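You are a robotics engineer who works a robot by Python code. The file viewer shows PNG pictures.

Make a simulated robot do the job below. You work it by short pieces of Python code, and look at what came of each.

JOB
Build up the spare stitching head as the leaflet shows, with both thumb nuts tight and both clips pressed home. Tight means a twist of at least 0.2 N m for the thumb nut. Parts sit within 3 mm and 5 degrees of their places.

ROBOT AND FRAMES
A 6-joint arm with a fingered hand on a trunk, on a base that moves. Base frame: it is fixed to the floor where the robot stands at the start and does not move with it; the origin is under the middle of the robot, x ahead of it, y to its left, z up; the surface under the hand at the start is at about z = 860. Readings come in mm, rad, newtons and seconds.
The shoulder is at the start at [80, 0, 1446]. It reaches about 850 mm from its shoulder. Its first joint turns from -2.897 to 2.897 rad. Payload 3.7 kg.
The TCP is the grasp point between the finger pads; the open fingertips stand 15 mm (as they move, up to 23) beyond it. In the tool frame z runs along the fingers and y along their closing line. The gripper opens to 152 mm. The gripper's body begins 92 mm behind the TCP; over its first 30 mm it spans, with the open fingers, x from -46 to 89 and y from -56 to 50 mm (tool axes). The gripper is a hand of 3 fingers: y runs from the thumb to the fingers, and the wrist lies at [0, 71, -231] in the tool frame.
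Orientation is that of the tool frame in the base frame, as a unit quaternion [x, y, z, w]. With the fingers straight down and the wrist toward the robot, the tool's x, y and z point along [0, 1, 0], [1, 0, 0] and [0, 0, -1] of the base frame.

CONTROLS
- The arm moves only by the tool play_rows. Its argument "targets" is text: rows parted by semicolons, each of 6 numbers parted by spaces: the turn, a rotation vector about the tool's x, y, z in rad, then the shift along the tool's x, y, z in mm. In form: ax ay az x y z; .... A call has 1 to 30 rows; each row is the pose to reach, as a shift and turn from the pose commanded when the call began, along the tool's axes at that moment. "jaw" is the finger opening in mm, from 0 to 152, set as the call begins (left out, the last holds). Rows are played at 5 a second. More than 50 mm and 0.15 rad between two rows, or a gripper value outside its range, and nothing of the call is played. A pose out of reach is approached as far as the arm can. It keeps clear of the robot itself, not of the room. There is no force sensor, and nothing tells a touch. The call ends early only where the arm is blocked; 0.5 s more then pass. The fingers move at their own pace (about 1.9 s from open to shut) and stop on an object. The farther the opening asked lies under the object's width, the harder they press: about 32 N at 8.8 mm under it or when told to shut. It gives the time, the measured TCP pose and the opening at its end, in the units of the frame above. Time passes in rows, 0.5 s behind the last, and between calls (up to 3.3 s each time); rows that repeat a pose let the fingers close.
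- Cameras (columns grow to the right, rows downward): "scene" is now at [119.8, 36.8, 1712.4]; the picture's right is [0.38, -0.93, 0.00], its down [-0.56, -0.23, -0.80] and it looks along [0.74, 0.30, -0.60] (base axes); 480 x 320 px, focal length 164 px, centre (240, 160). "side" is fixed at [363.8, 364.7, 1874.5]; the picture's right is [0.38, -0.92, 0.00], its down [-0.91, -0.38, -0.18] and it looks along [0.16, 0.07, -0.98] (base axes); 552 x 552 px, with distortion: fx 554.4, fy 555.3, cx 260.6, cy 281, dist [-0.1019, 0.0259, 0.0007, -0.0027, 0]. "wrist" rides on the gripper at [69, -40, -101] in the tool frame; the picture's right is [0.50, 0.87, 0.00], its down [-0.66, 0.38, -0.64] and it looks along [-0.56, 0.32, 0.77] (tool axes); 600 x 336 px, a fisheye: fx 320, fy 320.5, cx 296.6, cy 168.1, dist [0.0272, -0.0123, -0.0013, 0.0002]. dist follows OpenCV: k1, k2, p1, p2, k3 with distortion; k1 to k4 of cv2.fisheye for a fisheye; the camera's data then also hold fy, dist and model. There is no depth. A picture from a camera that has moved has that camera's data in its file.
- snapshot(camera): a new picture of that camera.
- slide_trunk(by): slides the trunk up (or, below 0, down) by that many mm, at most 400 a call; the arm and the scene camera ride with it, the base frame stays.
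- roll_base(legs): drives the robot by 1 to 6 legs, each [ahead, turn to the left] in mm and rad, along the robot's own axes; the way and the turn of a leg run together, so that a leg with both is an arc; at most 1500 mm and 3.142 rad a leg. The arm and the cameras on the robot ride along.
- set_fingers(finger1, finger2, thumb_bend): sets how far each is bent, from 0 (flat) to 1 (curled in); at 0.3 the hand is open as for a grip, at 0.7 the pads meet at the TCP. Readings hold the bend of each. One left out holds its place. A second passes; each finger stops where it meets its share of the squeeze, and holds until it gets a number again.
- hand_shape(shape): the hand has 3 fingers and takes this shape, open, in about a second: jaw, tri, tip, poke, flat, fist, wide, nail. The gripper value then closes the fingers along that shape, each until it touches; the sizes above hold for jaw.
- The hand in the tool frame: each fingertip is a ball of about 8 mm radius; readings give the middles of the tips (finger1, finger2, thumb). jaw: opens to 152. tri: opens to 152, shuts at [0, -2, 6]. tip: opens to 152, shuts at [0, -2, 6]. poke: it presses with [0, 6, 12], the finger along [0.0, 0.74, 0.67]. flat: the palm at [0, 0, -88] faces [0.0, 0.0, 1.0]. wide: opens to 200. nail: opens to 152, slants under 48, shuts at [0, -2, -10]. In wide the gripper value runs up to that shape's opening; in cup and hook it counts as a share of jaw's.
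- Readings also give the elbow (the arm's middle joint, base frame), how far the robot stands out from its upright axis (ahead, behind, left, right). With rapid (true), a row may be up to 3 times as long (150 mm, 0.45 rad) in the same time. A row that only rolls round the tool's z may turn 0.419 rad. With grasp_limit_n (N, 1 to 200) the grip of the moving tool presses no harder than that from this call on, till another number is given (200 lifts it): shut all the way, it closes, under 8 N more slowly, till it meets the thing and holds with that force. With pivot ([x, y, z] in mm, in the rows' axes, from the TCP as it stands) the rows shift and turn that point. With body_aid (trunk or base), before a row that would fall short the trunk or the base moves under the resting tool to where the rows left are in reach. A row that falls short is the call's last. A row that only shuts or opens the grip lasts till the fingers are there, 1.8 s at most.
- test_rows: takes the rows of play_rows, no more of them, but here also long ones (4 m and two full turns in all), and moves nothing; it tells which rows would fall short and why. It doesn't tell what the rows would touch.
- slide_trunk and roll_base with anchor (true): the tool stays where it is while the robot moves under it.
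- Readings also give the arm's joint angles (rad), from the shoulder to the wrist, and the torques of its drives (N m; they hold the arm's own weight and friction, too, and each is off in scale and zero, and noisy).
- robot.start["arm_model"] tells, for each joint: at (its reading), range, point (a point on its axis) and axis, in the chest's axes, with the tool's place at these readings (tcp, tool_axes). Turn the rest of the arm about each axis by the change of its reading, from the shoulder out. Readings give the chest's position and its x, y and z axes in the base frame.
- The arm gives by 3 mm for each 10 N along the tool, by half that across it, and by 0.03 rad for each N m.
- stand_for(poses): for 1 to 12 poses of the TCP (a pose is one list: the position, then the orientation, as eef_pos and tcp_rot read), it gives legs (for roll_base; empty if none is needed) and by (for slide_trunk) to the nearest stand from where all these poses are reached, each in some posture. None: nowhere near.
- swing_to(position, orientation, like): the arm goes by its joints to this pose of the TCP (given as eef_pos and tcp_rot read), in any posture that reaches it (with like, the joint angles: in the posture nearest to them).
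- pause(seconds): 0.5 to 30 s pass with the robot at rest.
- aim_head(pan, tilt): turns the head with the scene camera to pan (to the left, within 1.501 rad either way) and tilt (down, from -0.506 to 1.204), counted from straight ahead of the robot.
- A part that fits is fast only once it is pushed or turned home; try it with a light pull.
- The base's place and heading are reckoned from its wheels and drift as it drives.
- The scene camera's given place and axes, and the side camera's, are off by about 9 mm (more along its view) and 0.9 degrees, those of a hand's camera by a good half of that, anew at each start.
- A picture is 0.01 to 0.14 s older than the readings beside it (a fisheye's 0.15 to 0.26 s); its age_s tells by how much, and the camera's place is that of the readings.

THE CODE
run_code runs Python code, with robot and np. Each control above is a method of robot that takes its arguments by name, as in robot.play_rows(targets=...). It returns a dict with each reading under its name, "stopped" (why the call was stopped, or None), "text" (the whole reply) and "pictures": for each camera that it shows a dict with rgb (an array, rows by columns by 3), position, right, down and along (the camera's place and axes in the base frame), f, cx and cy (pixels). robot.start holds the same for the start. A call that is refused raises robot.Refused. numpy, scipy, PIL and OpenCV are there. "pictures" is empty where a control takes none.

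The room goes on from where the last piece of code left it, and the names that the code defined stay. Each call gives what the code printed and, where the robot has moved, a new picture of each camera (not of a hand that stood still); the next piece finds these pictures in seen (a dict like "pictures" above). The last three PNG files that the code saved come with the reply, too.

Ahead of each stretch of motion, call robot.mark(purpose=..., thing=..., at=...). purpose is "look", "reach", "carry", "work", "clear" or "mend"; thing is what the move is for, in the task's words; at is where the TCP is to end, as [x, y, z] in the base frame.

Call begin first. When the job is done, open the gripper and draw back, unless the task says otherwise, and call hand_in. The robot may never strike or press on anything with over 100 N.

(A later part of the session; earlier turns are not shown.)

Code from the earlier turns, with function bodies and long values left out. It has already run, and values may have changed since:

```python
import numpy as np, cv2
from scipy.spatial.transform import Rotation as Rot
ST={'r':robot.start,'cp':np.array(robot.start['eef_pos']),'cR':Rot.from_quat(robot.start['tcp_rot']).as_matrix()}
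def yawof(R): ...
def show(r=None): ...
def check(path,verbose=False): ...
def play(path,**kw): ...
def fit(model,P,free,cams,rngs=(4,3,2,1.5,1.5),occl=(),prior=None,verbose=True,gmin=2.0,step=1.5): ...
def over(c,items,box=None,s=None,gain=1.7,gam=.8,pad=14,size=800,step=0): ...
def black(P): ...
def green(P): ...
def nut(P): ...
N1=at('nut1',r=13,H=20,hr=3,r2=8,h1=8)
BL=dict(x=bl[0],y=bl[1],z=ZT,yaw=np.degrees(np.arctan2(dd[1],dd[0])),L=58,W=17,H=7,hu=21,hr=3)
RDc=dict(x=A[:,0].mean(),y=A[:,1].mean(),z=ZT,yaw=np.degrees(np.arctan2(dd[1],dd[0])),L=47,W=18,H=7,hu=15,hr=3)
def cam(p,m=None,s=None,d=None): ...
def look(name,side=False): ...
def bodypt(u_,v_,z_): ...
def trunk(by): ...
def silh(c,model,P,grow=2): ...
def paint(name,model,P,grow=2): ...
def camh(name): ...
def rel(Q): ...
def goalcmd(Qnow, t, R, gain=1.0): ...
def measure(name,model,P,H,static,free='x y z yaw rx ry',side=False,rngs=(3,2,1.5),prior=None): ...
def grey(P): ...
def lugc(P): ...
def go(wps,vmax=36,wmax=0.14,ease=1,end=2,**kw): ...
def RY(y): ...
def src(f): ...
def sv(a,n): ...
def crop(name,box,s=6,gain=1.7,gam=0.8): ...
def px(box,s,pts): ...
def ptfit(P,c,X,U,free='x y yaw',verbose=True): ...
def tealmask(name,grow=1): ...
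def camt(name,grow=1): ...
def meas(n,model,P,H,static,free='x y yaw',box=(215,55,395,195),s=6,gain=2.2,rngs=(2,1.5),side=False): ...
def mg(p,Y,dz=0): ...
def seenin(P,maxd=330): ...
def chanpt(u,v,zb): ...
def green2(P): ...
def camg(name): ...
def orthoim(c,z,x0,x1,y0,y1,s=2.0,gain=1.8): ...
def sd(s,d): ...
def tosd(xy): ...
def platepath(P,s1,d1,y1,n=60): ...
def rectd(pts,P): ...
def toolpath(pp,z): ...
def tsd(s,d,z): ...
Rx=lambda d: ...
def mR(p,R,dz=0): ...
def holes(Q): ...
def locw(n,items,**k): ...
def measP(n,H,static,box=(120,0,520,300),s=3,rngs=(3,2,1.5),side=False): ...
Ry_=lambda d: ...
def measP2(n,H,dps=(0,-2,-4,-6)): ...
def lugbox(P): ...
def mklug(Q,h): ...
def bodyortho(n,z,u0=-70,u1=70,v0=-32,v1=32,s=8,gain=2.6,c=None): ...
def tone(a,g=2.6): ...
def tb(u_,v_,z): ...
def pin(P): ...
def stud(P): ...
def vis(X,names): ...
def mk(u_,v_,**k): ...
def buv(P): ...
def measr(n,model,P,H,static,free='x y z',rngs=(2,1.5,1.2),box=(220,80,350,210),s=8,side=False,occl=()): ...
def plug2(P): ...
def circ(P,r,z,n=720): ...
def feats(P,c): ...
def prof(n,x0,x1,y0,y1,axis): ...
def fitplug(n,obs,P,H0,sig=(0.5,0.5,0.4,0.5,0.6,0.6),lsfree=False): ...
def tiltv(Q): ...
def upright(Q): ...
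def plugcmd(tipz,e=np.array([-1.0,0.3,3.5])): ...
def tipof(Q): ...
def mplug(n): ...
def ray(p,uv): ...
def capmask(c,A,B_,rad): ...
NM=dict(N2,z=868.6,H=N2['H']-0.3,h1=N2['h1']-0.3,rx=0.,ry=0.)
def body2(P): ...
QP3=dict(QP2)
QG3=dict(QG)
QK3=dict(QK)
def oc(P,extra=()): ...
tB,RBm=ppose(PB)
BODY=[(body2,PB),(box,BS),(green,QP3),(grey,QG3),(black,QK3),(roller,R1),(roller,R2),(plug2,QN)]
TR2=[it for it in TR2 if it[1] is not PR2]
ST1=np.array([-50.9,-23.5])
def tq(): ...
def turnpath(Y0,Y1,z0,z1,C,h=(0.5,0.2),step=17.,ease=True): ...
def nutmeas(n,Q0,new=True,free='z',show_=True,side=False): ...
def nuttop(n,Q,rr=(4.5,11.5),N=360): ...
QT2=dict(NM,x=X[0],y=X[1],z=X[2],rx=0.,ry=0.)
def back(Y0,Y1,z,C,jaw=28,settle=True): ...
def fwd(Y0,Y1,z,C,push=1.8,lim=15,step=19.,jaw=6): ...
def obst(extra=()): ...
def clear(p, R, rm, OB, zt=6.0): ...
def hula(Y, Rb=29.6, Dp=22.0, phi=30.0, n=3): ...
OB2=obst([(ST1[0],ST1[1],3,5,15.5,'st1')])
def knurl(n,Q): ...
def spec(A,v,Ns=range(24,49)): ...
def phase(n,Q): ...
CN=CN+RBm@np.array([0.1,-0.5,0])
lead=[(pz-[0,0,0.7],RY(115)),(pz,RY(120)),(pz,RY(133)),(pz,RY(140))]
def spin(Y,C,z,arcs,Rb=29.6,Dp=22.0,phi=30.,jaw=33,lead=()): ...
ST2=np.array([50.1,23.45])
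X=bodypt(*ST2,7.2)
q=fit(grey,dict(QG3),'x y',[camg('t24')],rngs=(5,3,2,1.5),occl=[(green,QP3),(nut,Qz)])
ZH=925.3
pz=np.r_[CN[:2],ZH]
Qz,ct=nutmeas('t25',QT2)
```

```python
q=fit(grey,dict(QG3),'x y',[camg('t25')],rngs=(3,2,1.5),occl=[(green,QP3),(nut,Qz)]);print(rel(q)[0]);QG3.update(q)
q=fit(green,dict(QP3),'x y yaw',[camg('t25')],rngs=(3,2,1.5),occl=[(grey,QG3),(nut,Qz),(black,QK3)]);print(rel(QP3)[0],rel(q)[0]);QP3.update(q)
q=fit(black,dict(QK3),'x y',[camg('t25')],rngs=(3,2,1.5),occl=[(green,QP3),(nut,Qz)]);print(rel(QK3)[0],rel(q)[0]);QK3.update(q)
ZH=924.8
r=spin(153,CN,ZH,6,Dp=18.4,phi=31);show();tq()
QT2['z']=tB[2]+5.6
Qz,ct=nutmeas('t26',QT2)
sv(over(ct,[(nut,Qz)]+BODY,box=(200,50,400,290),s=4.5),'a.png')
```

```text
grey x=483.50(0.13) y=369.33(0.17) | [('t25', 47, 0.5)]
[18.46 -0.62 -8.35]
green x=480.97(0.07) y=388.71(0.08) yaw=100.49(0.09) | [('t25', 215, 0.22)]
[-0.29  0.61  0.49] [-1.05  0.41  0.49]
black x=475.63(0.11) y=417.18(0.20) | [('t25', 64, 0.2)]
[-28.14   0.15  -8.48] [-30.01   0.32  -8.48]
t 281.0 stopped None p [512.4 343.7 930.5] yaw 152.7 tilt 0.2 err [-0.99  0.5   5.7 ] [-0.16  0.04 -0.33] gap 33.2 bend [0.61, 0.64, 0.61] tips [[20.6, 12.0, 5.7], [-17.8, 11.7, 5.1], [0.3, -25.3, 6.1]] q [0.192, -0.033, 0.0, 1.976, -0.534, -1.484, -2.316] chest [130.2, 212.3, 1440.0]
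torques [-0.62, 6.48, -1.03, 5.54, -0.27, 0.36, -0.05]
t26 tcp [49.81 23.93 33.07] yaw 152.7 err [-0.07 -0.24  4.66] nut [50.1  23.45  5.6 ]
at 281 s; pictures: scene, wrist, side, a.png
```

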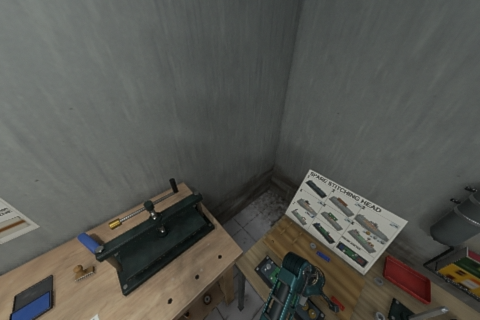

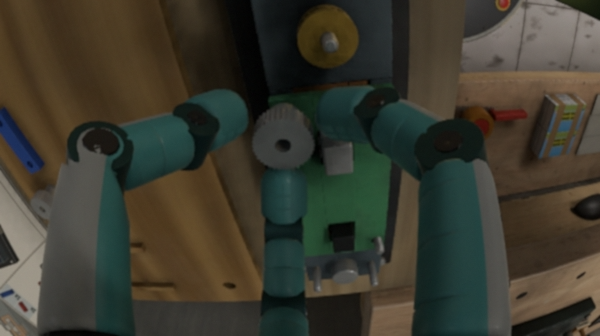

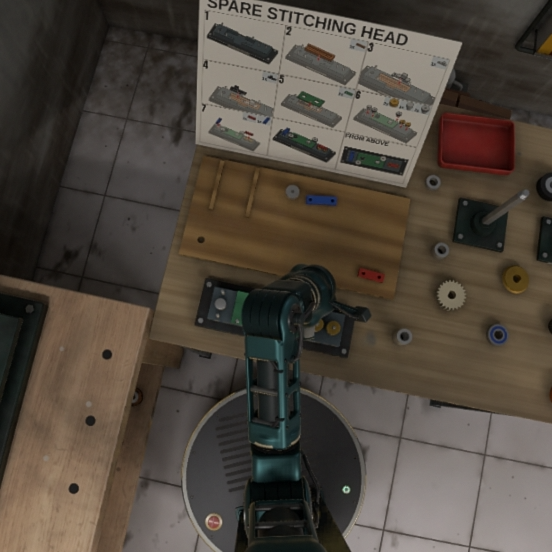

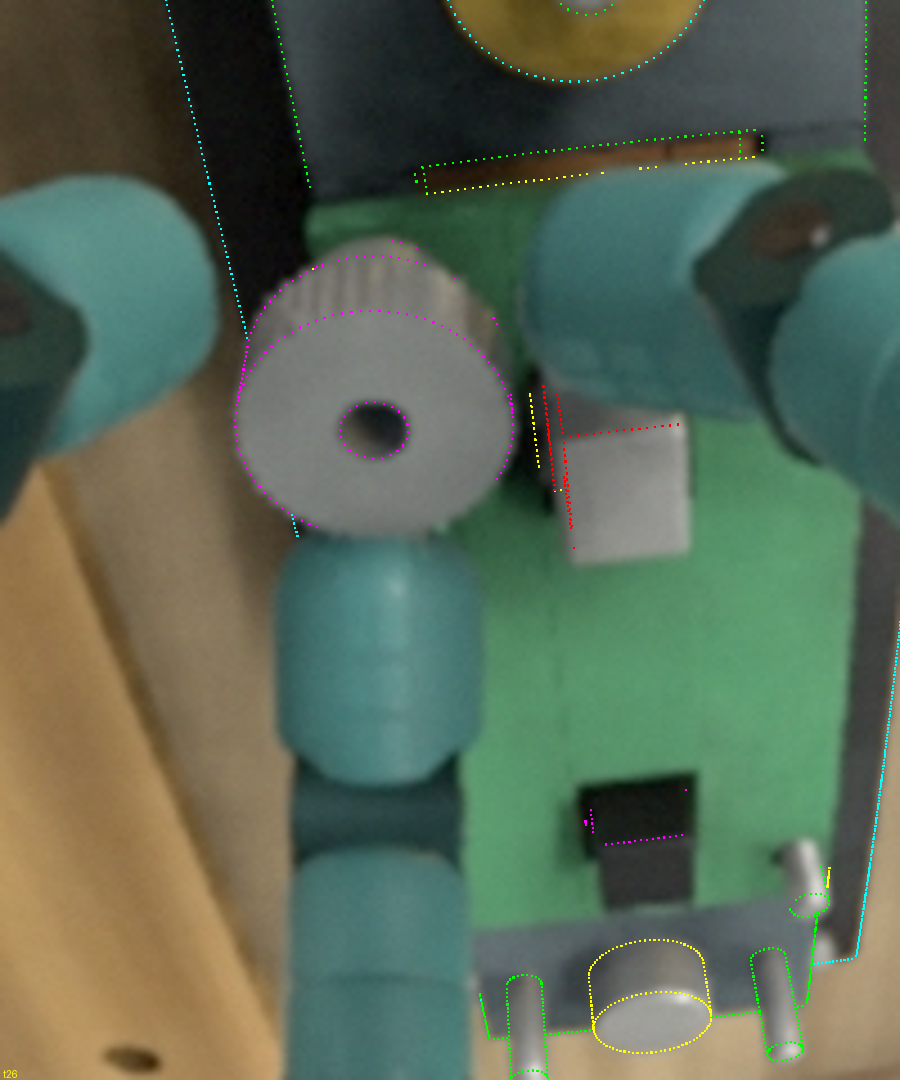

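```python
ZH=924.0
r=spin(153,CN,ZH,6,Dp=18.4,phi=29);show();tq()
QT2['z']=tB[2]+5.0
Qz,ct=nutmeas('t27',QT2)
sv(over(ct,[(nut,Qz)]+BODY,box=(200,50,400,290),s=4.5),'a.png')
```

```text
t 286.6 stopped None p [512.8 345.  927.5] yaw 152.7 tilt 0.2 err [-0.59  1.8   3.5 ] [-0.16  0.04 -0.33] gap 32.6 bend [0.61, 0.63, 0.61] tips [[20.6, 12.0, 5.7], [-20.0, 11.0, 5.1], [0.3, -25.3, 6.1]] q [0.188, -0.037, 0.0, 1.972, -0.536, -1.478, -2.311] chest [130.2, 212.3, 1440.0]
torques [-0.22, 6.45, -1.53, 5.25, -0.3, 0.42, -0.08]
t27 tcp [49.53 22.97 31.19] yaw 152.7 err [-1.06 -0.14  3.59] nut [50.1  23.45  5.  ]
at 287 s; pictures: scene, wrist, side, a.png
```

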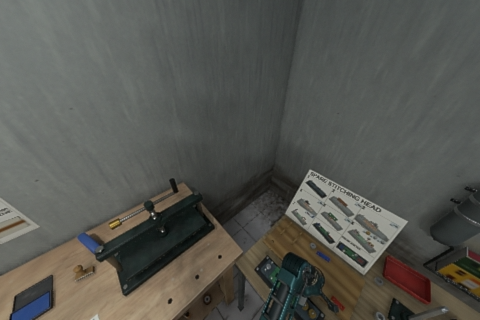

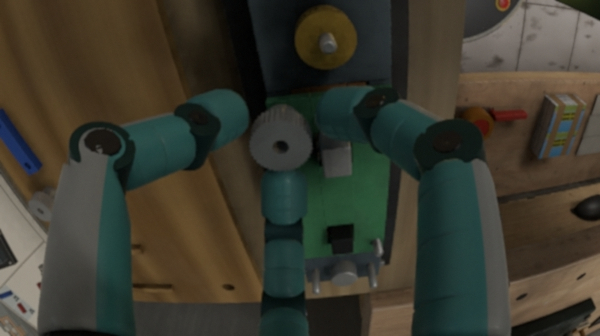

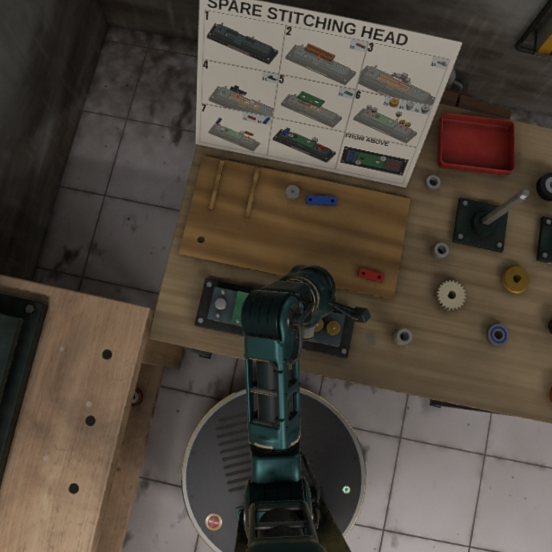

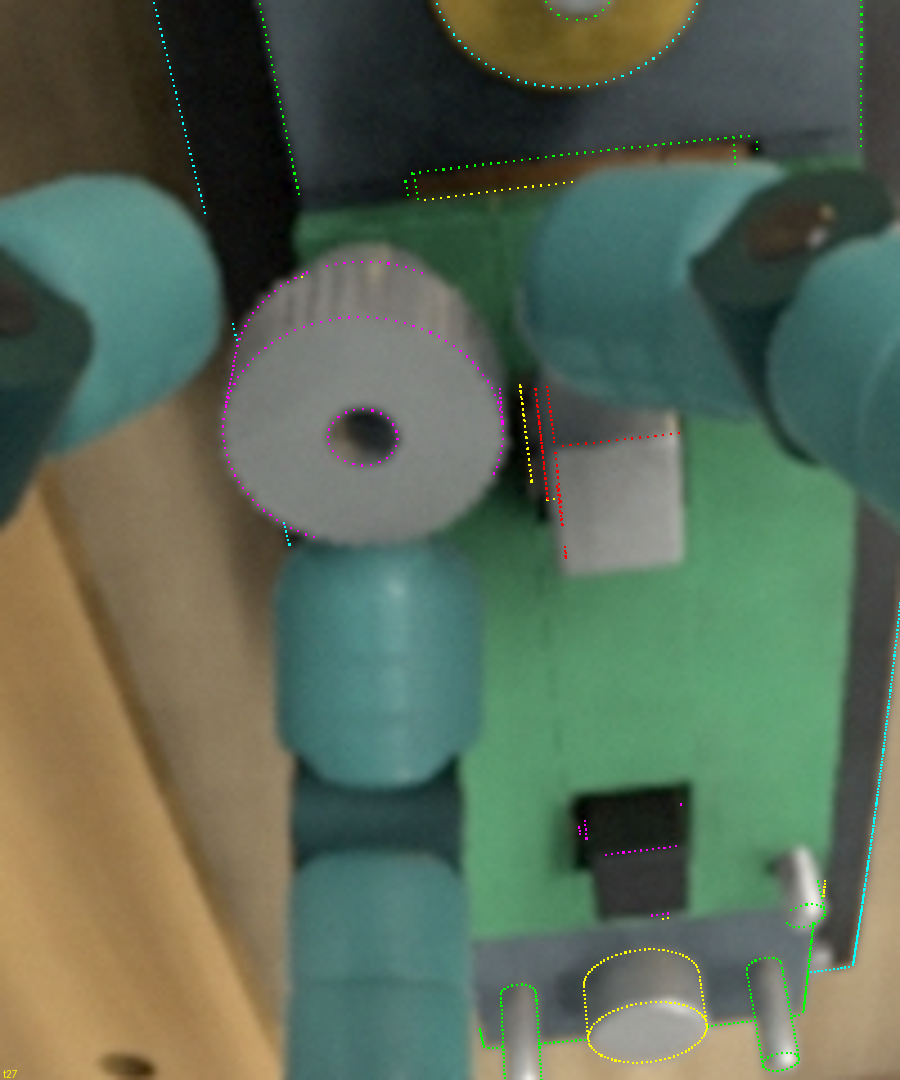

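```python
def obst(extra=(),gl=(19.7,37.6),kl=(-47,-31)):
    P=[]
    def cyl(u_,v_,r,z0,z1,nm):
        for z in np.linspace(z0,z1,6):
            for a in np.linspace(0,2*np.pi,24,endpoint=False):
                for rr in ((r,) if z<z1 else (r,r*0.6,0)): P.append((u_+rr*np.cos(a),v_+rr*np.sin(a),z,nm))
    def bx(u0,u1,v0,v1,z,nm):
        for a in np.linspace(u0,u1,max(3,int((u1-u0)/1.5))):
            for b in np.linspace(v0,v1,max(3,int((v1-v0)/1.5))): P.append((a,b,z,nm))
    for u_,nm in((87.05,'r1'),(117.55,'r2')): cyl(u_,0,3,12,20.6,nm);cyl(u_,0,12,6,12.1,'roller')
    for v_,nm in((21.1,'la'),(-21.1,'lb')): cyl(-87.07,v_,3,5,19.8,nm)
    cyl(-87.07,0,10,5,10.4,'plug');bx(*gl,-6.9,6.9,14.7,'glug');bx(*kl,-6.9,6.9,14.7,'klug');bx(-61,61,-29,29,4.8,'plate')
    for e in extra: cyl(*e)
    return np.array([p[:3] for p in P],float),np.array([p[3] for p in P])
OB2=obst([(ST1[0],ST1[1],3,5,15.5,'st1')]);S=bodypt(*ST2,29.0)
for Y in range(115,185,5): print(Y,clear(S,RY(Y),18.2,OB2),clear(S,RY(Y),24,OB2))
```

```text
115 (0.0, 'glug', 0) (-0.9, 'glug', 0)
120 (1.3, 'glug', 0) (0.6, 'glug', 0)
125 (2.8, 'glug', 0) (2.4, 'glug', 0)
130 (4.5, 'glug', 0) (4.4, 'glug', 0)
135 (6.2, 'glug', 0) (6.6, 'glug', 0)
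140 (7.8, 'plate', 0) (7.8, 'plate', 0)
145 (7.8, 'plate', 0) (7.8, 'plate', 0)
150 (7.8, 'plate', 0) (7.8, 'plate', 0)
155 (7.8, 'plate', 0) (6.7, 'roller', 0)
160 (7.1, 'roller', 0) (4.9, 'roller', 0)
165 (5.9, 'roller', 0) (3.3, 'roller', 0)
170 (4.7, 'glug', 1) (2.2, 'roller', 0)
175 (3.1, 'glug', 1) (1.5, 'roller', 0)
180 (1.6, 'glug', 1) (0.3, 'glug', 1)
at 287 s; pictures: none, as the robot has not moved
```

```python
ZL=921.6;CN=CN+RBm@np.array([0.2,0.3,0]);pz=np.r_[CN[:2],ZL]
r=play([(np.r_[CN[:2],923.],RY(158)),(pz,RY(163)),(pz,RY(170)),(pz,RY(173))]);
r=play([(pz,RY(173))],jaw=0,grasp_limit_n=25);show();tq()
def twist(n):
    Qz,ct=nutmeas(n,QT2);c=cam(n);print('   rot err',np.round(np.degrees(Rot.from_matrix(c['tR']@ST['cR'].T).as_rotvec()),2));phase(n,QT2);return Qz,ct
Qz,ct=twist('t28')
r=play([(pz,RY(Y)) for Y in (168,158,147,137,130,128,128)]);show();tq()
Qz,ct=twist('t29')
sv(np.hstack([crop('t28',(240,95,330,185),8,2.8),crop('t29',(240,95,330,185),8,2.8)]),'b.png')
```

```text
t 288.8 stopped None p [513.6 343.1 925.6] yaw 172.7 tilt 0.2 err [-0.13  0.04  4.  ] [-0.15  0.17 -0.29] gap 21.1 bend [0.65, 0.65, 0.64] tips [[15.0, 9.0, 5.0], [-16.0, 9.0, 4.9], [0.1, -16.7, 5.5]] q [0.262, -0.082, 0.0, 2.014, -0.318, -1.309, -2.67] chest [130.5, 212.4, 1439.9]
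torques [-0.6, 5.4, -1.01, 5.42, -0.23, 0.63, 0.07]
t28 tcp [49.71 23.44 29.5 ] yaw 172.7 err [-0.89 -0.08  4.29] nut [50.1  23.45  5.14]
   rot err [-0.11  0.1  -0.27]
t28 side 0.038 6.5 | rim 0.69 9.7 (deg of nut, mod 10)
t 290.3 stopped None p [513.5 342.8 925.3] yaw 127.9 tilt 0.3 err [-0.23 -0.26  3.7 ] [-0.18 -0.18 -0.08] gap 21.5 bend [0.65, 0.65, 0.65] tips [[15.0, 9.0, 5.0], [-14.3, 8.8, 5.2], [0.3, -17.3, 5.0]] q [0.148, 0.038, 0.0, 1.876, -0.695, -1.714, -1.932] chest [130.1, 212.4, 1440.0]
torques [-0.35, 7.88, -1.02, 4.5, -0.37, 0.29, -0.05]
t29 tcp [50.13 23.98 28.01] yaw 129.3 err [-0.29 -0.4   2.81] nut [50.1  23.45  4.63]
   rot err [ 0.03 -0.33  1.29]
t29 side 0.012 7.1 | rim 0.59 0.7 (deg of nut, mod 10)
at 290 s; pictures: scene, wrist, side, b.png
```

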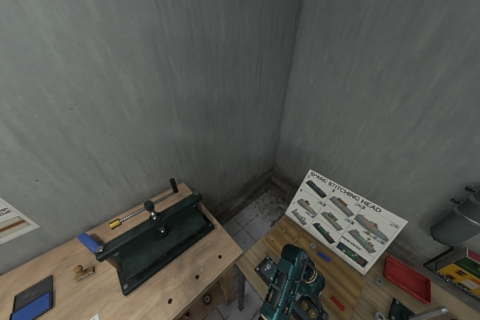

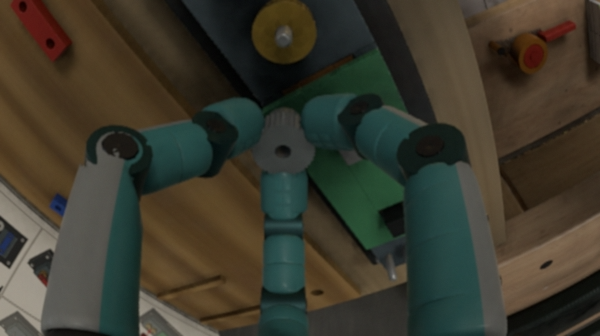

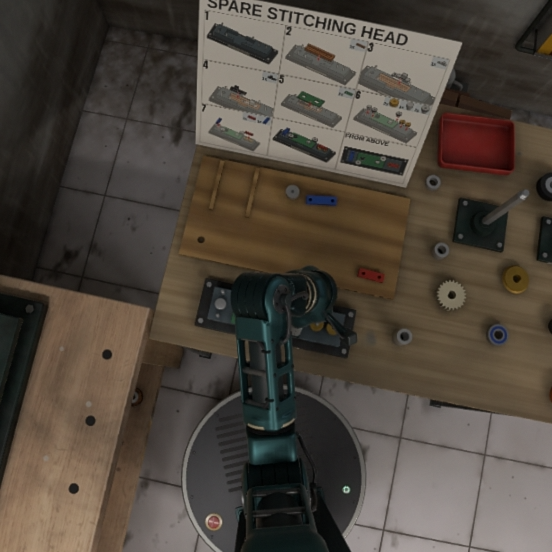

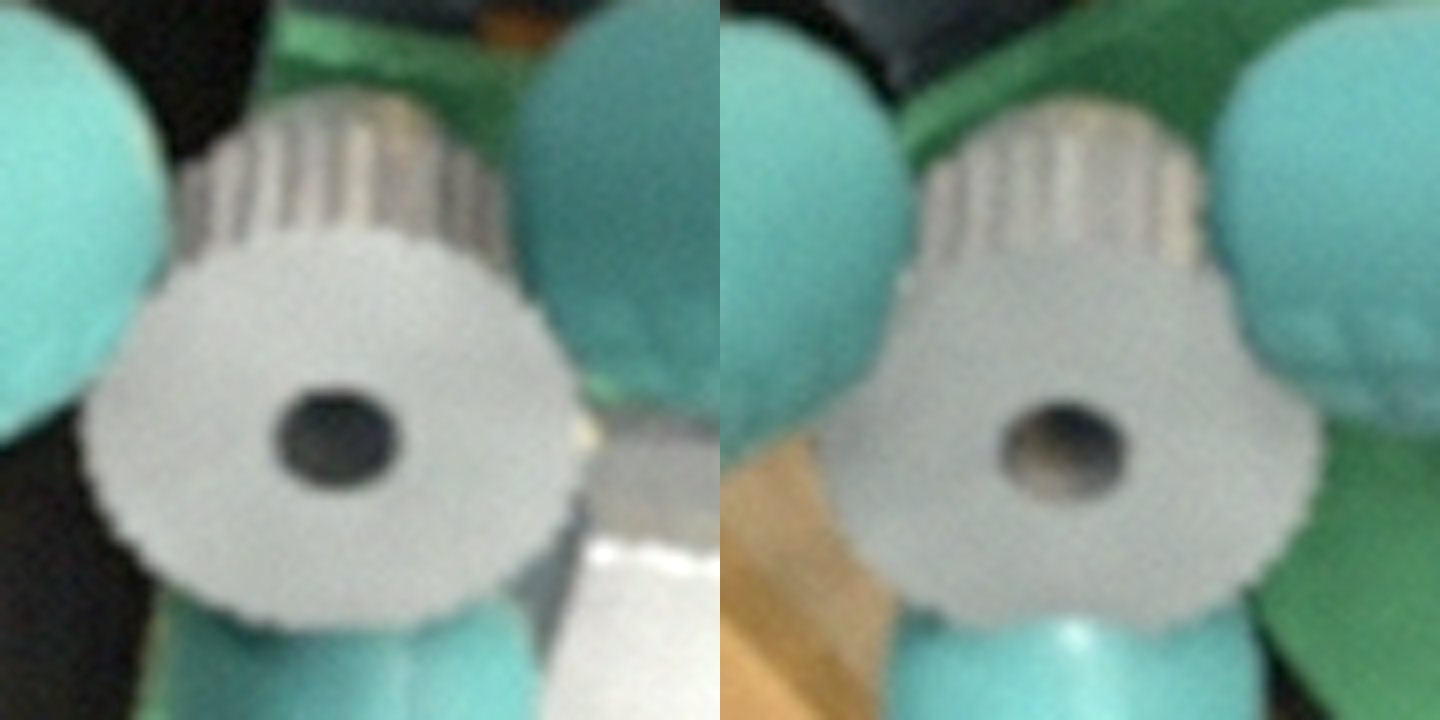

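```python
def rest():
    ST['r']=robot.pause(seconds=0.5)
rest();show()
Qz,ct=twist('t30')
sv(np.hstack([crop('t28',(240,95,330,185),8,2.8),crop('t30',(240,95,330,185),8,2.8)]),'b.png')
```

```text
t 290.8 stopped None p [513.5 342.8 925.3] yaw 128.1 tilt 0.2 err [-0.23 -0.26  3.7 ] [-0.07 -0.15  0.07] gap 21.5 bend [0.65, 0.65, 0.65] tips [[15.0, 9.0, 5.0], [-14.3, 8.8, 5.2], [0.3, -17.3, 5.0]] q [0.15, 0.04, 0.0, 1.876, -0.693, -1.714, -1.936] chest [130.0, 212.3, 1440.0]
t30 tcp [50.1  24.02 27.91] yaw 127.9 err [-0.25 -0.36  2.71] nut [50.1  23.45  4.6 ]
   rot err [ 0.   -0.25 -0.13]
t30 side 0.008 4.9 | rim 0.64 8.9 (deg of nut, mod 10)
at 291 s; pictures: scene, wrist, side, b.png
```

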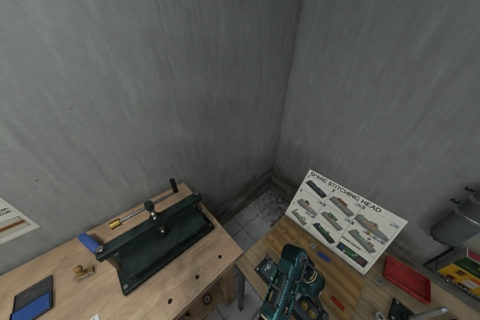

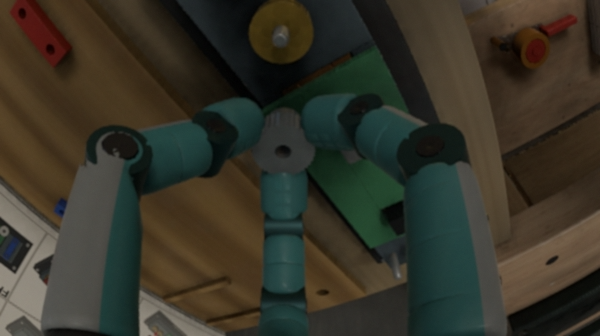

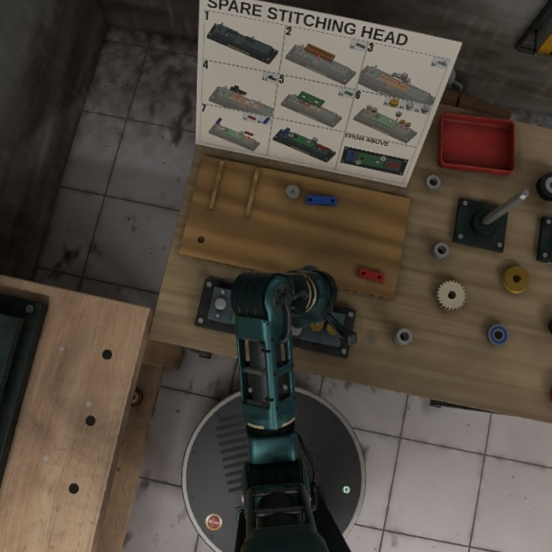

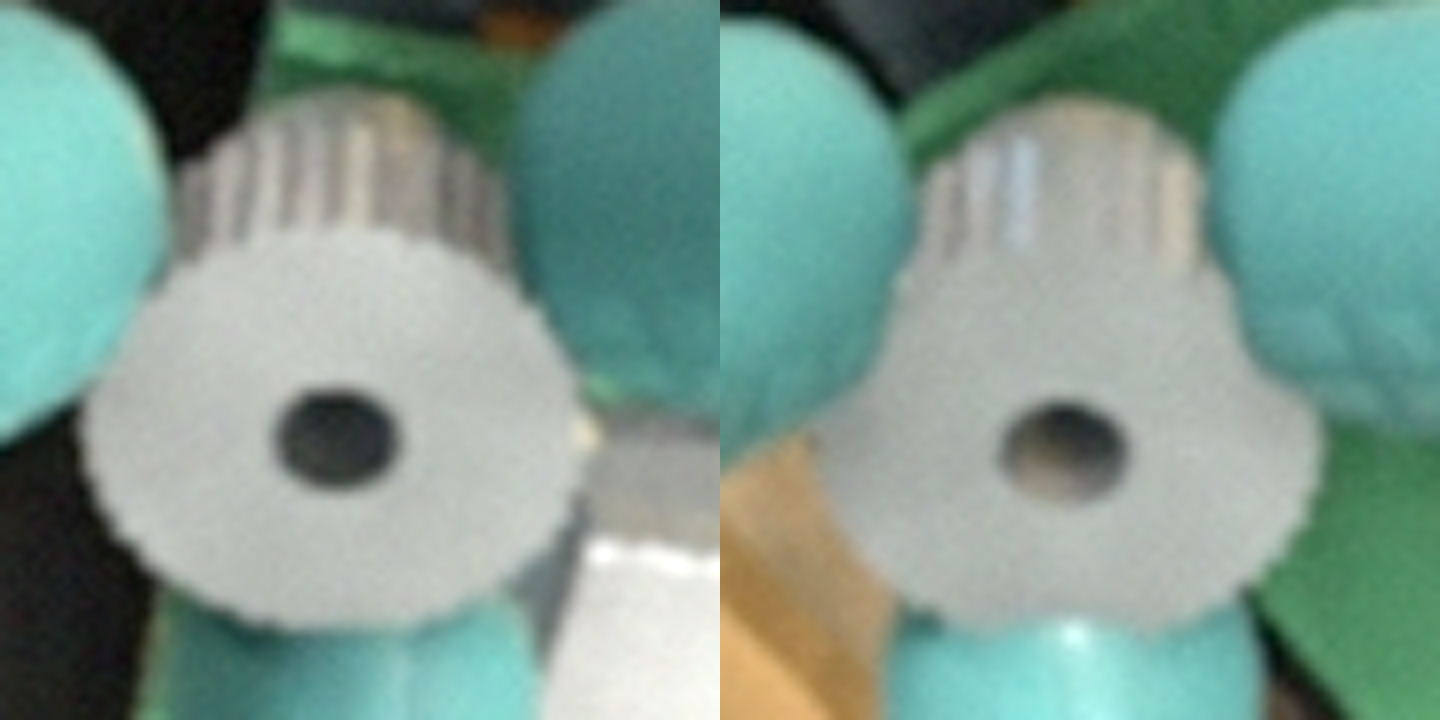

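```python
kk=[31]
def cycle(Ya,Yb,z,C,Q,lim=25,first=False,jo=33):
    pz=np.r_[C[:2],z];s=np.sign(Ya-Yb)
    if not first:
        path=[(pz,RY(Yb))]+[(pz,RY(Yb+(Ya-Yb)*t)) for t in (0.12,0.5,0.85,1.0)]
        play(path,jaw=jo)
    play([(pz,RY(Ya))],jaw=0,grasp_limit_n=lim)
    n='t%d'%kk[0];kk[0]+=1;Qz,ct=nutmeas(n,Q);phase(n,Q)
    r=play([(pz,RY(Ya+(Yb-Ya)*t)) for t in (0.12,0.38,0.65,0.88,1.0)]);rest()
    n='t%d'%kk[0];kk[0]+=1;Qz,ct=nutmeas(n,Q);c=cam(n);e=np.degrees(Rot.from_matrix(c['tR']@ST['cR'].T).as_rotvec())
    print('   lag',np.round(e,2),'reading yaw %.2f'%yawof(Rot.from_quat(ST['r']['tcp_rot']).as_matrix()),'gap',ST['r']['finger_gap'],ST['r']['fingertips'],ST['r']['joint torques']);return e[2]
QT2['z']=tB[2]+4.7
for i in range(3):
    lag=cycle(173,128,ZL,CN,QT2)
    if lag>0.25: break
sv(np.hstack([crop('t%d'%(kk[0]-2),(240,95,330,185),8,2.8),crop('t%d'%(kk[0]-1),(240,95,330,185),8,2.8)]),'b.png')
```

```text
t31 tcp [49.21 23.46 28.45] yaw 172.7 err [-0.97  0.41  3.24] nut [50.1  23.45  5.06]
t31 side 0.051 3.3 | rim 0.82 5.6 (deg of nut, mod 10)
t32 tcp [49.43 24.22 27.85] yaw 127.8 err [-0.18  0.33  2.65] nut [50.1  23.45  4.59]
   lag [-0.09 -0.08 -0.19] reading yaw 127.81 gap 23.6 [[16.2, 9.3, 3.9], [-14.9, 9.3, 5.7], [-0.3, -17.7, 4.8]] [-0.24, 8.09, -1.3, 6.99, -0.61, 0.26, 0.13]
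t33 tcp [49.5  23.26 28.15] yaw 172.8 err [-1.11  0.09  2.94] nut [50.1  23.45  4.96]
t33 side 0.045 10.0 | rim 0.74 3.3 (deg of nut, mod 10)
t34 tcp [49.55 23.92 27.8 ] yaw 128.2 err [-0.46  0.16  2.59] nut [50.1  23.45  4.57]
   lag [-0.17 -0.17  0.24] reading yaw 128.28 gap 22.3 [[15.6, 8.7, 5.6], [-15.4, 8.9, 4.9], [0.2, -18.2, 5.0]] [-0.45, 10.45, -1.59, 7.68, -0.76, 0.36, 0.27]
t35 tcp [49.25 23.56 28.16] yaw 172.4 err [-0.86  0.39  2.96] nut [50.1  23.45  4.92]
t35 side 0.049 3.6 | rim 0.64 6.6 (deg of nut, mod 10)
t36 tcp [49.59 23.72 27.87] yaw 128.5 err [-0.65  0.09  2.67] nut [50.1  23.45  4.55]
   lag [-0.14 -0.25  0.55] reading yaw 128.65 gap 24.0 [[15.8, 9.0, 5.5], [-14.9, 8.6, 4.8], [0.4, -18.0, 4.9]] [0.49, 7.17, -0.74, 6.14, -0.94, -0.1, 0.05]
at 310 s; pictures: scene, wrist, side, b.png
```

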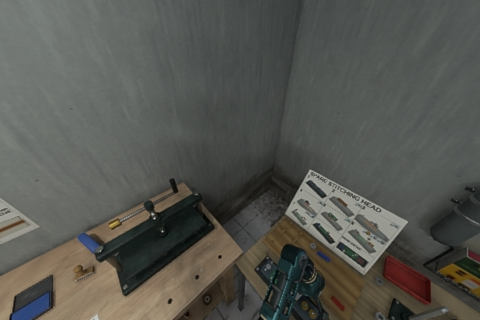

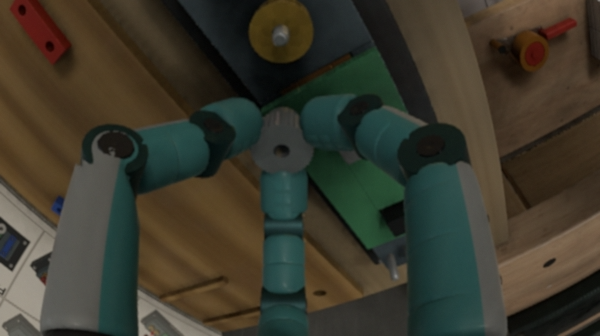

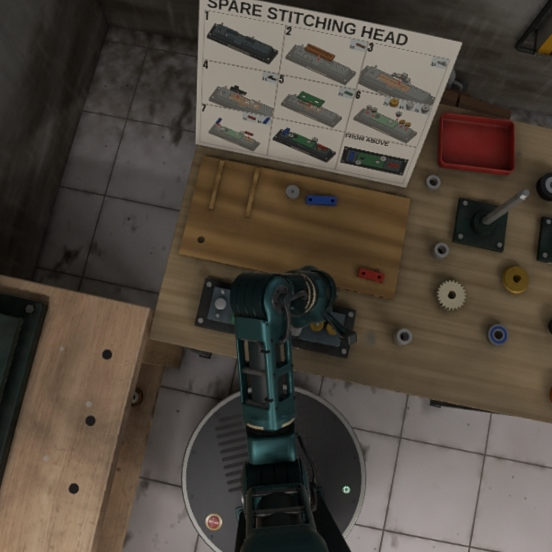

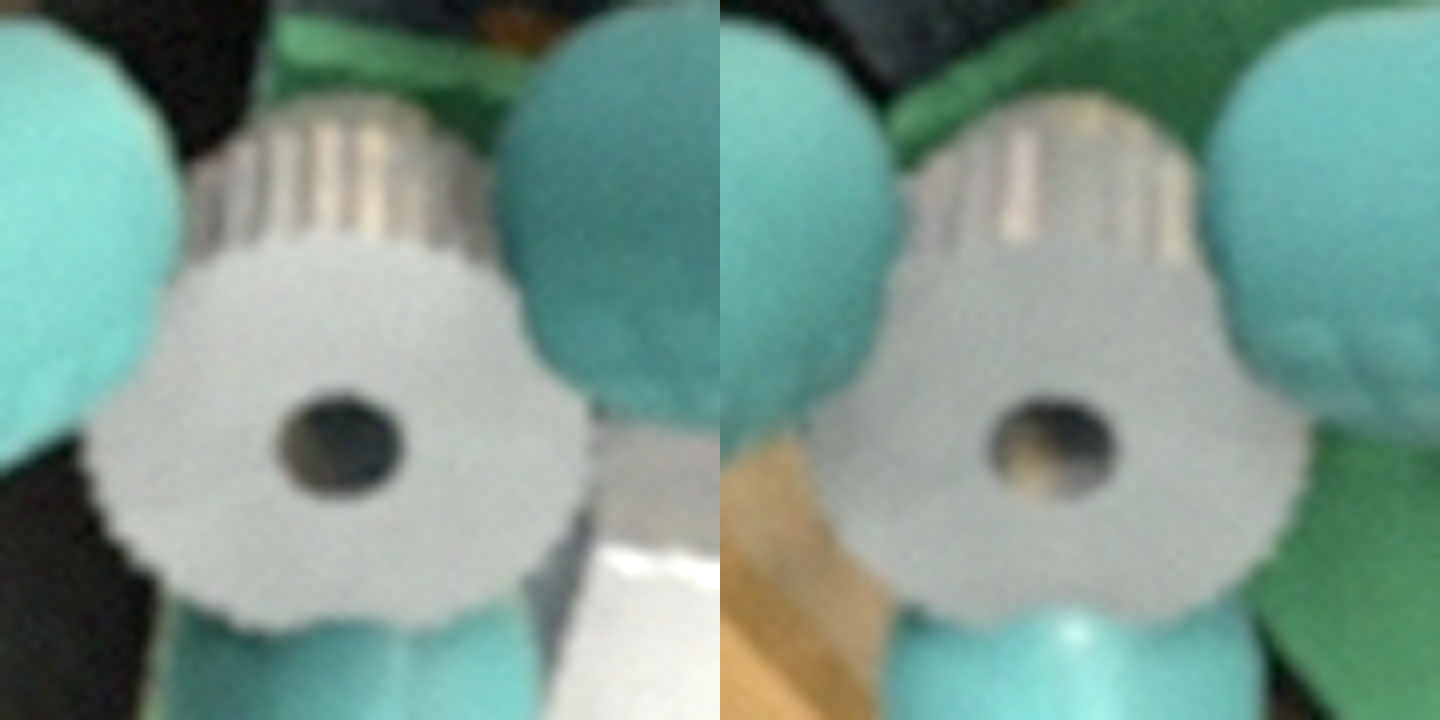

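```python
import inspect
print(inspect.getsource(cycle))
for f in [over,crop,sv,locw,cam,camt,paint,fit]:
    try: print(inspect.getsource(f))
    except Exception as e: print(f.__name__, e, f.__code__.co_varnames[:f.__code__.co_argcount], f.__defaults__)
print(QT2, NM, N1, BL, RDc, QG3, QK3, QP3, TR2 and len(TR2), len(BODY), kk)
look('c0',True)
from PIL import Image
s=robot.snapshot(camera='side');s=s['pictures']['side'] if 'pictures' in s else s
Image.fromarray(s['rgb']).resize((1104,1104),Image.LANCZOS).save('side.png')
w=robot.snapshot(camera='wrist');w=w['pictures']['wrist'] if 'pictures' in w else w
Image.fromarray(w['rgb']).resize((1200,672),Image.LANCZOS).save('w.png')
```

```text
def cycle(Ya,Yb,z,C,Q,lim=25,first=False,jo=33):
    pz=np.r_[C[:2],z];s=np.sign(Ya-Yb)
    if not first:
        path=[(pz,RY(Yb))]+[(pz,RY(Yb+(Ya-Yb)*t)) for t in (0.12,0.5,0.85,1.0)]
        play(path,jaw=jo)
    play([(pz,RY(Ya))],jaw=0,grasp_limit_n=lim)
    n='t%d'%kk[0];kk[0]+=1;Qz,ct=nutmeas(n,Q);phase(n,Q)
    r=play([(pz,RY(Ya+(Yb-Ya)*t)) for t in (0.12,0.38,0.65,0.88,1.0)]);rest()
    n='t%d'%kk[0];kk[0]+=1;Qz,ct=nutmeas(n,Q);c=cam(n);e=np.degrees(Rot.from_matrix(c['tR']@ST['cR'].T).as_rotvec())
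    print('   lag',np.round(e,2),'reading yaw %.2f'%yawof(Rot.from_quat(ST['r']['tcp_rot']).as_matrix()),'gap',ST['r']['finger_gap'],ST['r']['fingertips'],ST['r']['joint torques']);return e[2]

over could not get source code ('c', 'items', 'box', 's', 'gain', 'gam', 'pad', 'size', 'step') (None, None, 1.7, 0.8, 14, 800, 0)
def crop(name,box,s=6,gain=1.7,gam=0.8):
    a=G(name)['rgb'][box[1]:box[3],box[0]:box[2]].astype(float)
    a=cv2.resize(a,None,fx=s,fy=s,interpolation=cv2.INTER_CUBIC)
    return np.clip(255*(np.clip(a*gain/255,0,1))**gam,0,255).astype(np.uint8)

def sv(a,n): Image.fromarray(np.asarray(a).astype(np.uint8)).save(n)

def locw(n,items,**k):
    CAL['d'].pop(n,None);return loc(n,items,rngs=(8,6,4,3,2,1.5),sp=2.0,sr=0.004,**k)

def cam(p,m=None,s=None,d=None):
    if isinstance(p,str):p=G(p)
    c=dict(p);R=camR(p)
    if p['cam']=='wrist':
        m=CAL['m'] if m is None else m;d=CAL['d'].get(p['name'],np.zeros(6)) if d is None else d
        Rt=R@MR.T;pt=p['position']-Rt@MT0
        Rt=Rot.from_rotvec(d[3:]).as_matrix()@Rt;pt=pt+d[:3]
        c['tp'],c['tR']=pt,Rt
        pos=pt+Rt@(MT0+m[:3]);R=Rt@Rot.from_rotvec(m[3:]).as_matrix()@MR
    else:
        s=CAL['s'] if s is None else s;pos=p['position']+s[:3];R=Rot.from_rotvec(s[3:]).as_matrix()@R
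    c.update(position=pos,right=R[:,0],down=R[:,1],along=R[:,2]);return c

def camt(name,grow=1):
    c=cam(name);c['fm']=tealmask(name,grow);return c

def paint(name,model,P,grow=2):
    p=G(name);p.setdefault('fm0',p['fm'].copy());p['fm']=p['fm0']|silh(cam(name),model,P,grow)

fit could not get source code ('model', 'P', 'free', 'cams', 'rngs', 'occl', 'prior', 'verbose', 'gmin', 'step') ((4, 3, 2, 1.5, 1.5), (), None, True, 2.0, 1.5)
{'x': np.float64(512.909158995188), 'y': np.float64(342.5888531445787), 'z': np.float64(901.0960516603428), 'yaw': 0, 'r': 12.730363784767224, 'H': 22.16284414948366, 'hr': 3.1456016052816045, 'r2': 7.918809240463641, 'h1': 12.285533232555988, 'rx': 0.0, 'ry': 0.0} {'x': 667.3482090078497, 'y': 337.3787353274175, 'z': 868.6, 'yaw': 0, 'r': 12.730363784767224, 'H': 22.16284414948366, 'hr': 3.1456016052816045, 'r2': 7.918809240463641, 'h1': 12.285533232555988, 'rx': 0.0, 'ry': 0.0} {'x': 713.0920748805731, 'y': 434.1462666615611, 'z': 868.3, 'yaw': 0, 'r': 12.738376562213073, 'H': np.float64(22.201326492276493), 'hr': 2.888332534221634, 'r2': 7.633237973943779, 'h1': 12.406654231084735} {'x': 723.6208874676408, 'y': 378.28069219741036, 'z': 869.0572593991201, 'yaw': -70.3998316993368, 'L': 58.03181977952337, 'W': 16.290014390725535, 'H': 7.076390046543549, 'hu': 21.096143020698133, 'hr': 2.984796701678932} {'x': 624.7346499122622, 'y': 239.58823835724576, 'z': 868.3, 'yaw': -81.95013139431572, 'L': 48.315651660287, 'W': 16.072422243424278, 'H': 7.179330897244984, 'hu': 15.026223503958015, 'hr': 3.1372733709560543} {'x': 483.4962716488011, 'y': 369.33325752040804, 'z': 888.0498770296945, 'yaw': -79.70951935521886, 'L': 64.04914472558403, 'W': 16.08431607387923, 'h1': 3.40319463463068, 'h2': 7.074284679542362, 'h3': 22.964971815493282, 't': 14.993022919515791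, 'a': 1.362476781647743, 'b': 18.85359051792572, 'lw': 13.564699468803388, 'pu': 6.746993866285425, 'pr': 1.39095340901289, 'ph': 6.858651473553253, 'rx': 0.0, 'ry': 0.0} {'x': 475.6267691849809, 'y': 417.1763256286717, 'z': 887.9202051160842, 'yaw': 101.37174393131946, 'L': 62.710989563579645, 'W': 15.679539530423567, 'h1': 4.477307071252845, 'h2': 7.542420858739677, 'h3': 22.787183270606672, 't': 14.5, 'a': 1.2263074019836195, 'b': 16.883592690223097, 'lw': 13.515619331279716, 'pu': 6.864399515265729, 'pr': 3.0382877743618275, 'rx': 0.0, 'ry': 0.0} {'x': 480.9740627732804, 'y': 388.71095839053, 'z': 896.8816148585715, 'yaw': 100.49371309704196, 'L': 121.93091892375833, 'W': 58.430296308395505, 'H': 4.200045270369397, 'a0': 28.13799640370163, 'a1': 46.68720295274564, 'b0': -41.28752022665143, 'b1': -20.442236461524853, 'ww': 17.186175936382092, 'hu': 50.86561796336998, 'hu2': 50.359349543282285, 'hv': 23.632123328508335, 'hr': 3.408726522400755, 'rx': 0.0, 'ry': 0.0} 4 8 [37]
at 310 s; pictures: side.png, w.png
```

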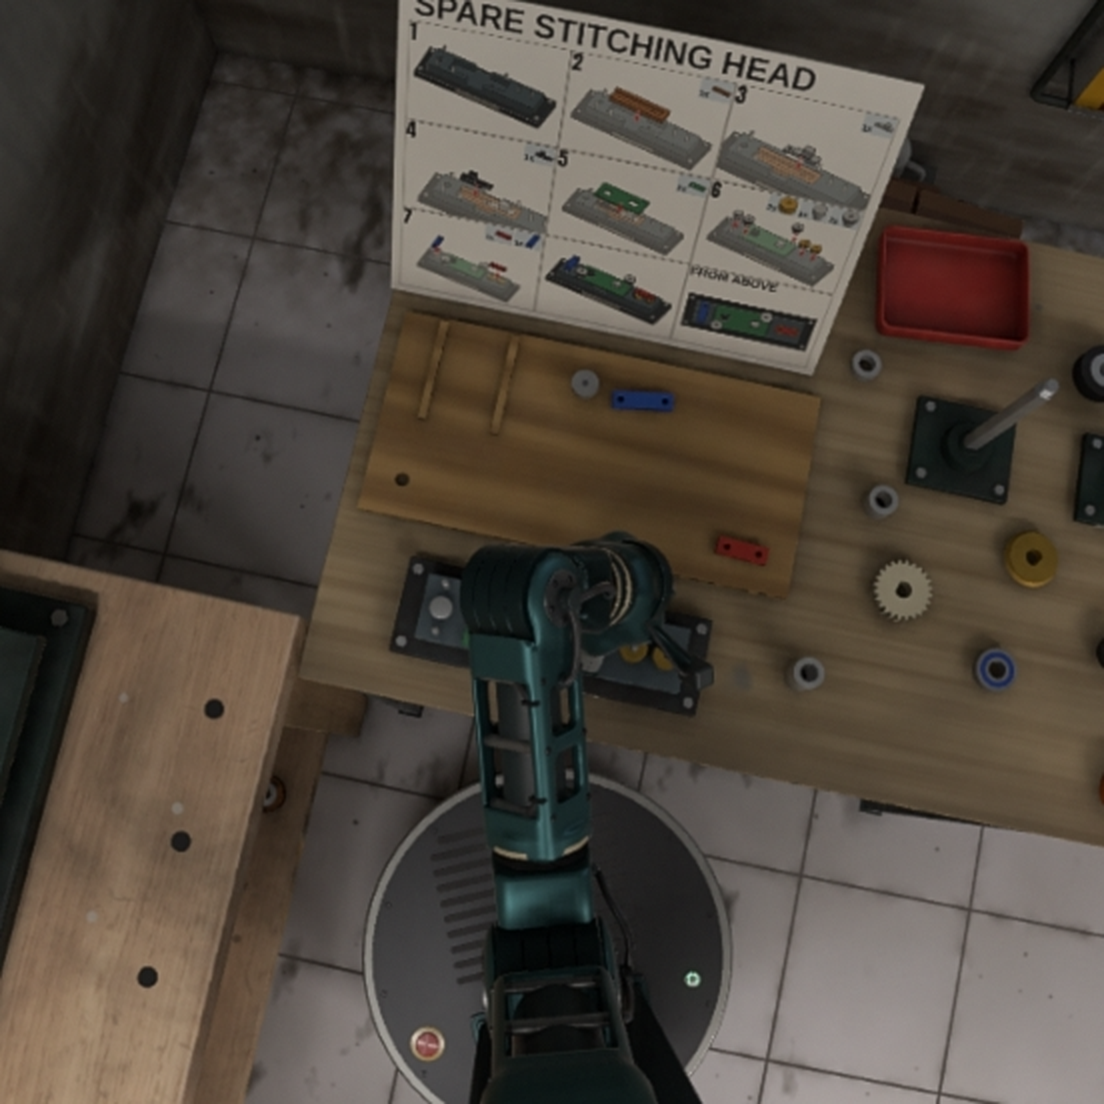

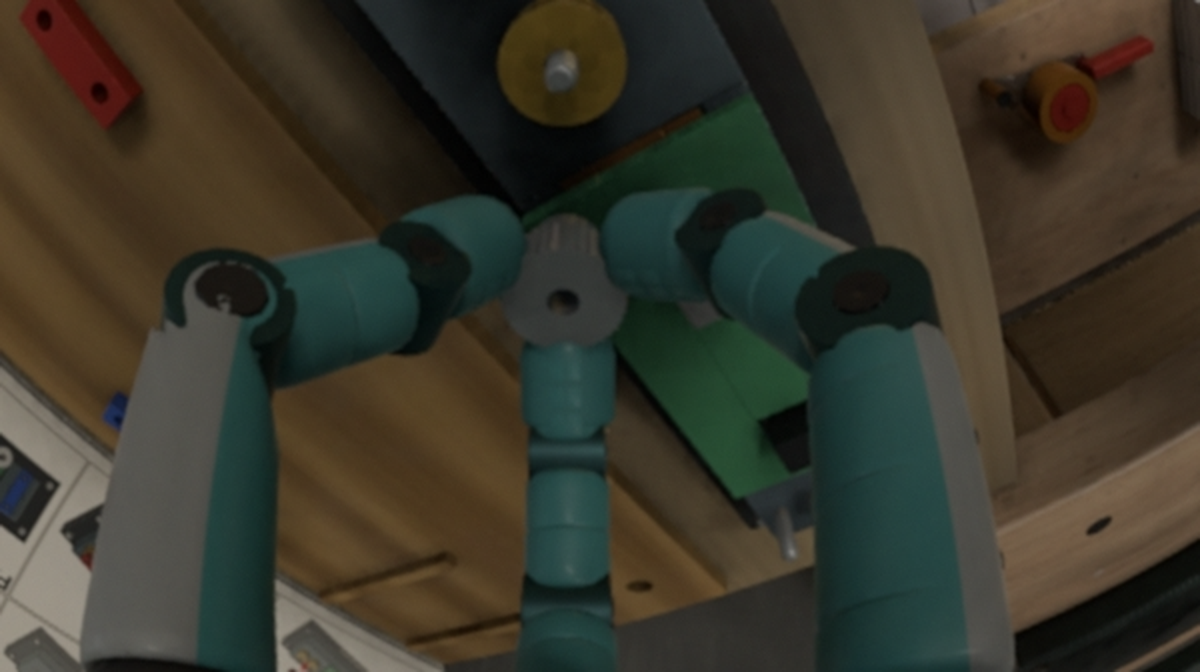

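```python
print(ST['r']['joint torques'],ST['r']['joint angles'])
robot.mark(purpose='work',thing='thumb nut',at=[float(CN[0]),float(CN[1]),float(ZL)])
e=cycle(173,128,ZL,CN,QT2,lim=25)
```

```text
[0.49, 7.17, -0.74, 6.14, -0.94, -0.1, 0.05] [0.147, 0.037, 0.0, 1.88, -0.693, -1.709, -1.943]
t37 tcp [50.1  23.21 28.28] yaw 172.5 err [-1.06 -0.51  3.07] nut [50.1  23.45  4.86]
t37 side 0.032 5.3 | rim 0.78 8.8 (deg of nut, mod 10)
t38 tcp [49.83 23.64 28.35] yaw 128.6 err [-0.68 -0.17  3.14] nut [50.1  23.45  4.56]
   lag [-0.26  0.04  0.55] reading yaw 128.65 gap 21.0 [[14.8, 9.8, 5.3], [-15.4, 9.1, 5.3], [-0.1, -18.6, 5.0]] [-0.01, 9.19, -0.93, 7.46, -0.78, 0.13, 0.33]
at 316 s; pictures: scene, wrist, side
```

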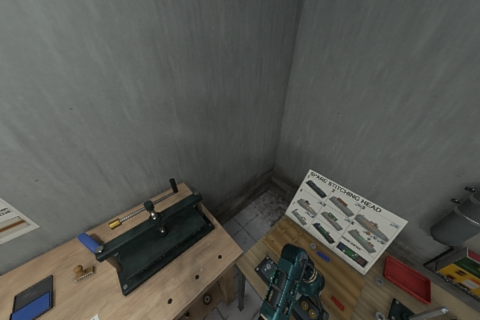

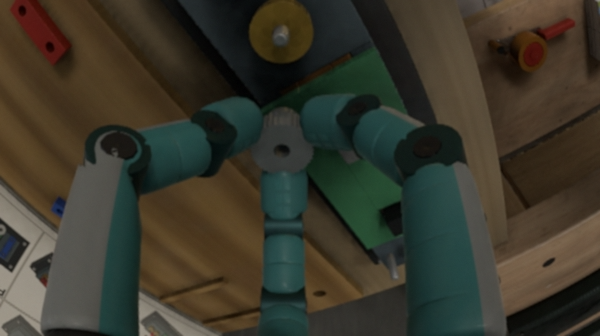

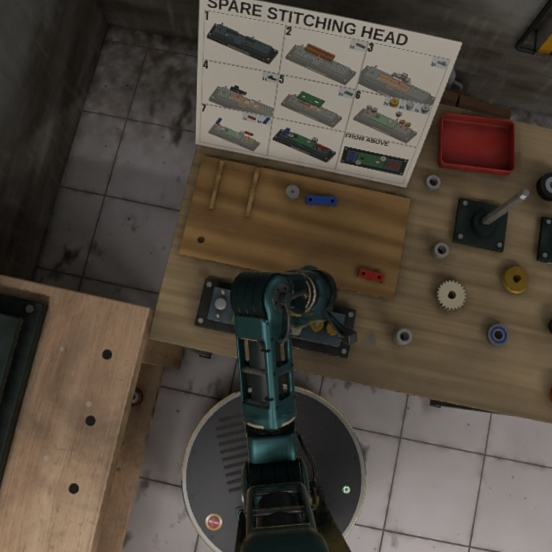

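```python
robot.mark(purpose='clear',thing='thumb nut',at=[float(CN[0]),float(CN[1]),float(ZL)])
r=play([(ST['cp'],ST['cR'])],jaw=44);rest()
Qz,ct=nutmeas('t39',QT2);c=cam('t39');print(np.degrees(Rot.from_matrix(c['tR']@ST['cR'].T).as_rotvec()),'reading yaw %.2f'%yawof(Rot.from_quat(ST['r']['tcp_rot']).as_matrix()));tq();show()
sv(over(ct,BODY+[(nut,QT2)],box=(200,60,440,300),s=4),'a.png');sv(crop('t39',(200,60,440,300),4,2.2),'b.png')
```

```text
t39 tcp [49.94 23.82 28.54] yaw 127.8 err [-0.48 -0.24  3.34] nut [50.1  23.45  4.6 ]
[-0.25  0.07 -0.21] reading yaw 127.81
torques [-0.54, 7.03, -1.05, 4.92, -0.52, 0.19, -0.06]
t 318.4 stopped None p [512.1 342.9 927.3] yaw 127.8 tilt 0.4 err [-1.63 -0.16  5.7 ] [-0.36 -0.   -0.19] gap 43.4 bend [0.58, 0.59, 0.59] tips [[25.8, 16.2, 5.6], [-26.2, 15.1, 5.6], [0.0, -30.0, 6.5]] q [0.147, 0.044, 0.0, 1.873, -0.696, -1.723, -1.937] chest [130.6, 212.8, 1439.8]
at 318 s; pictures: scene, wrist, side, a.png, b.png
```

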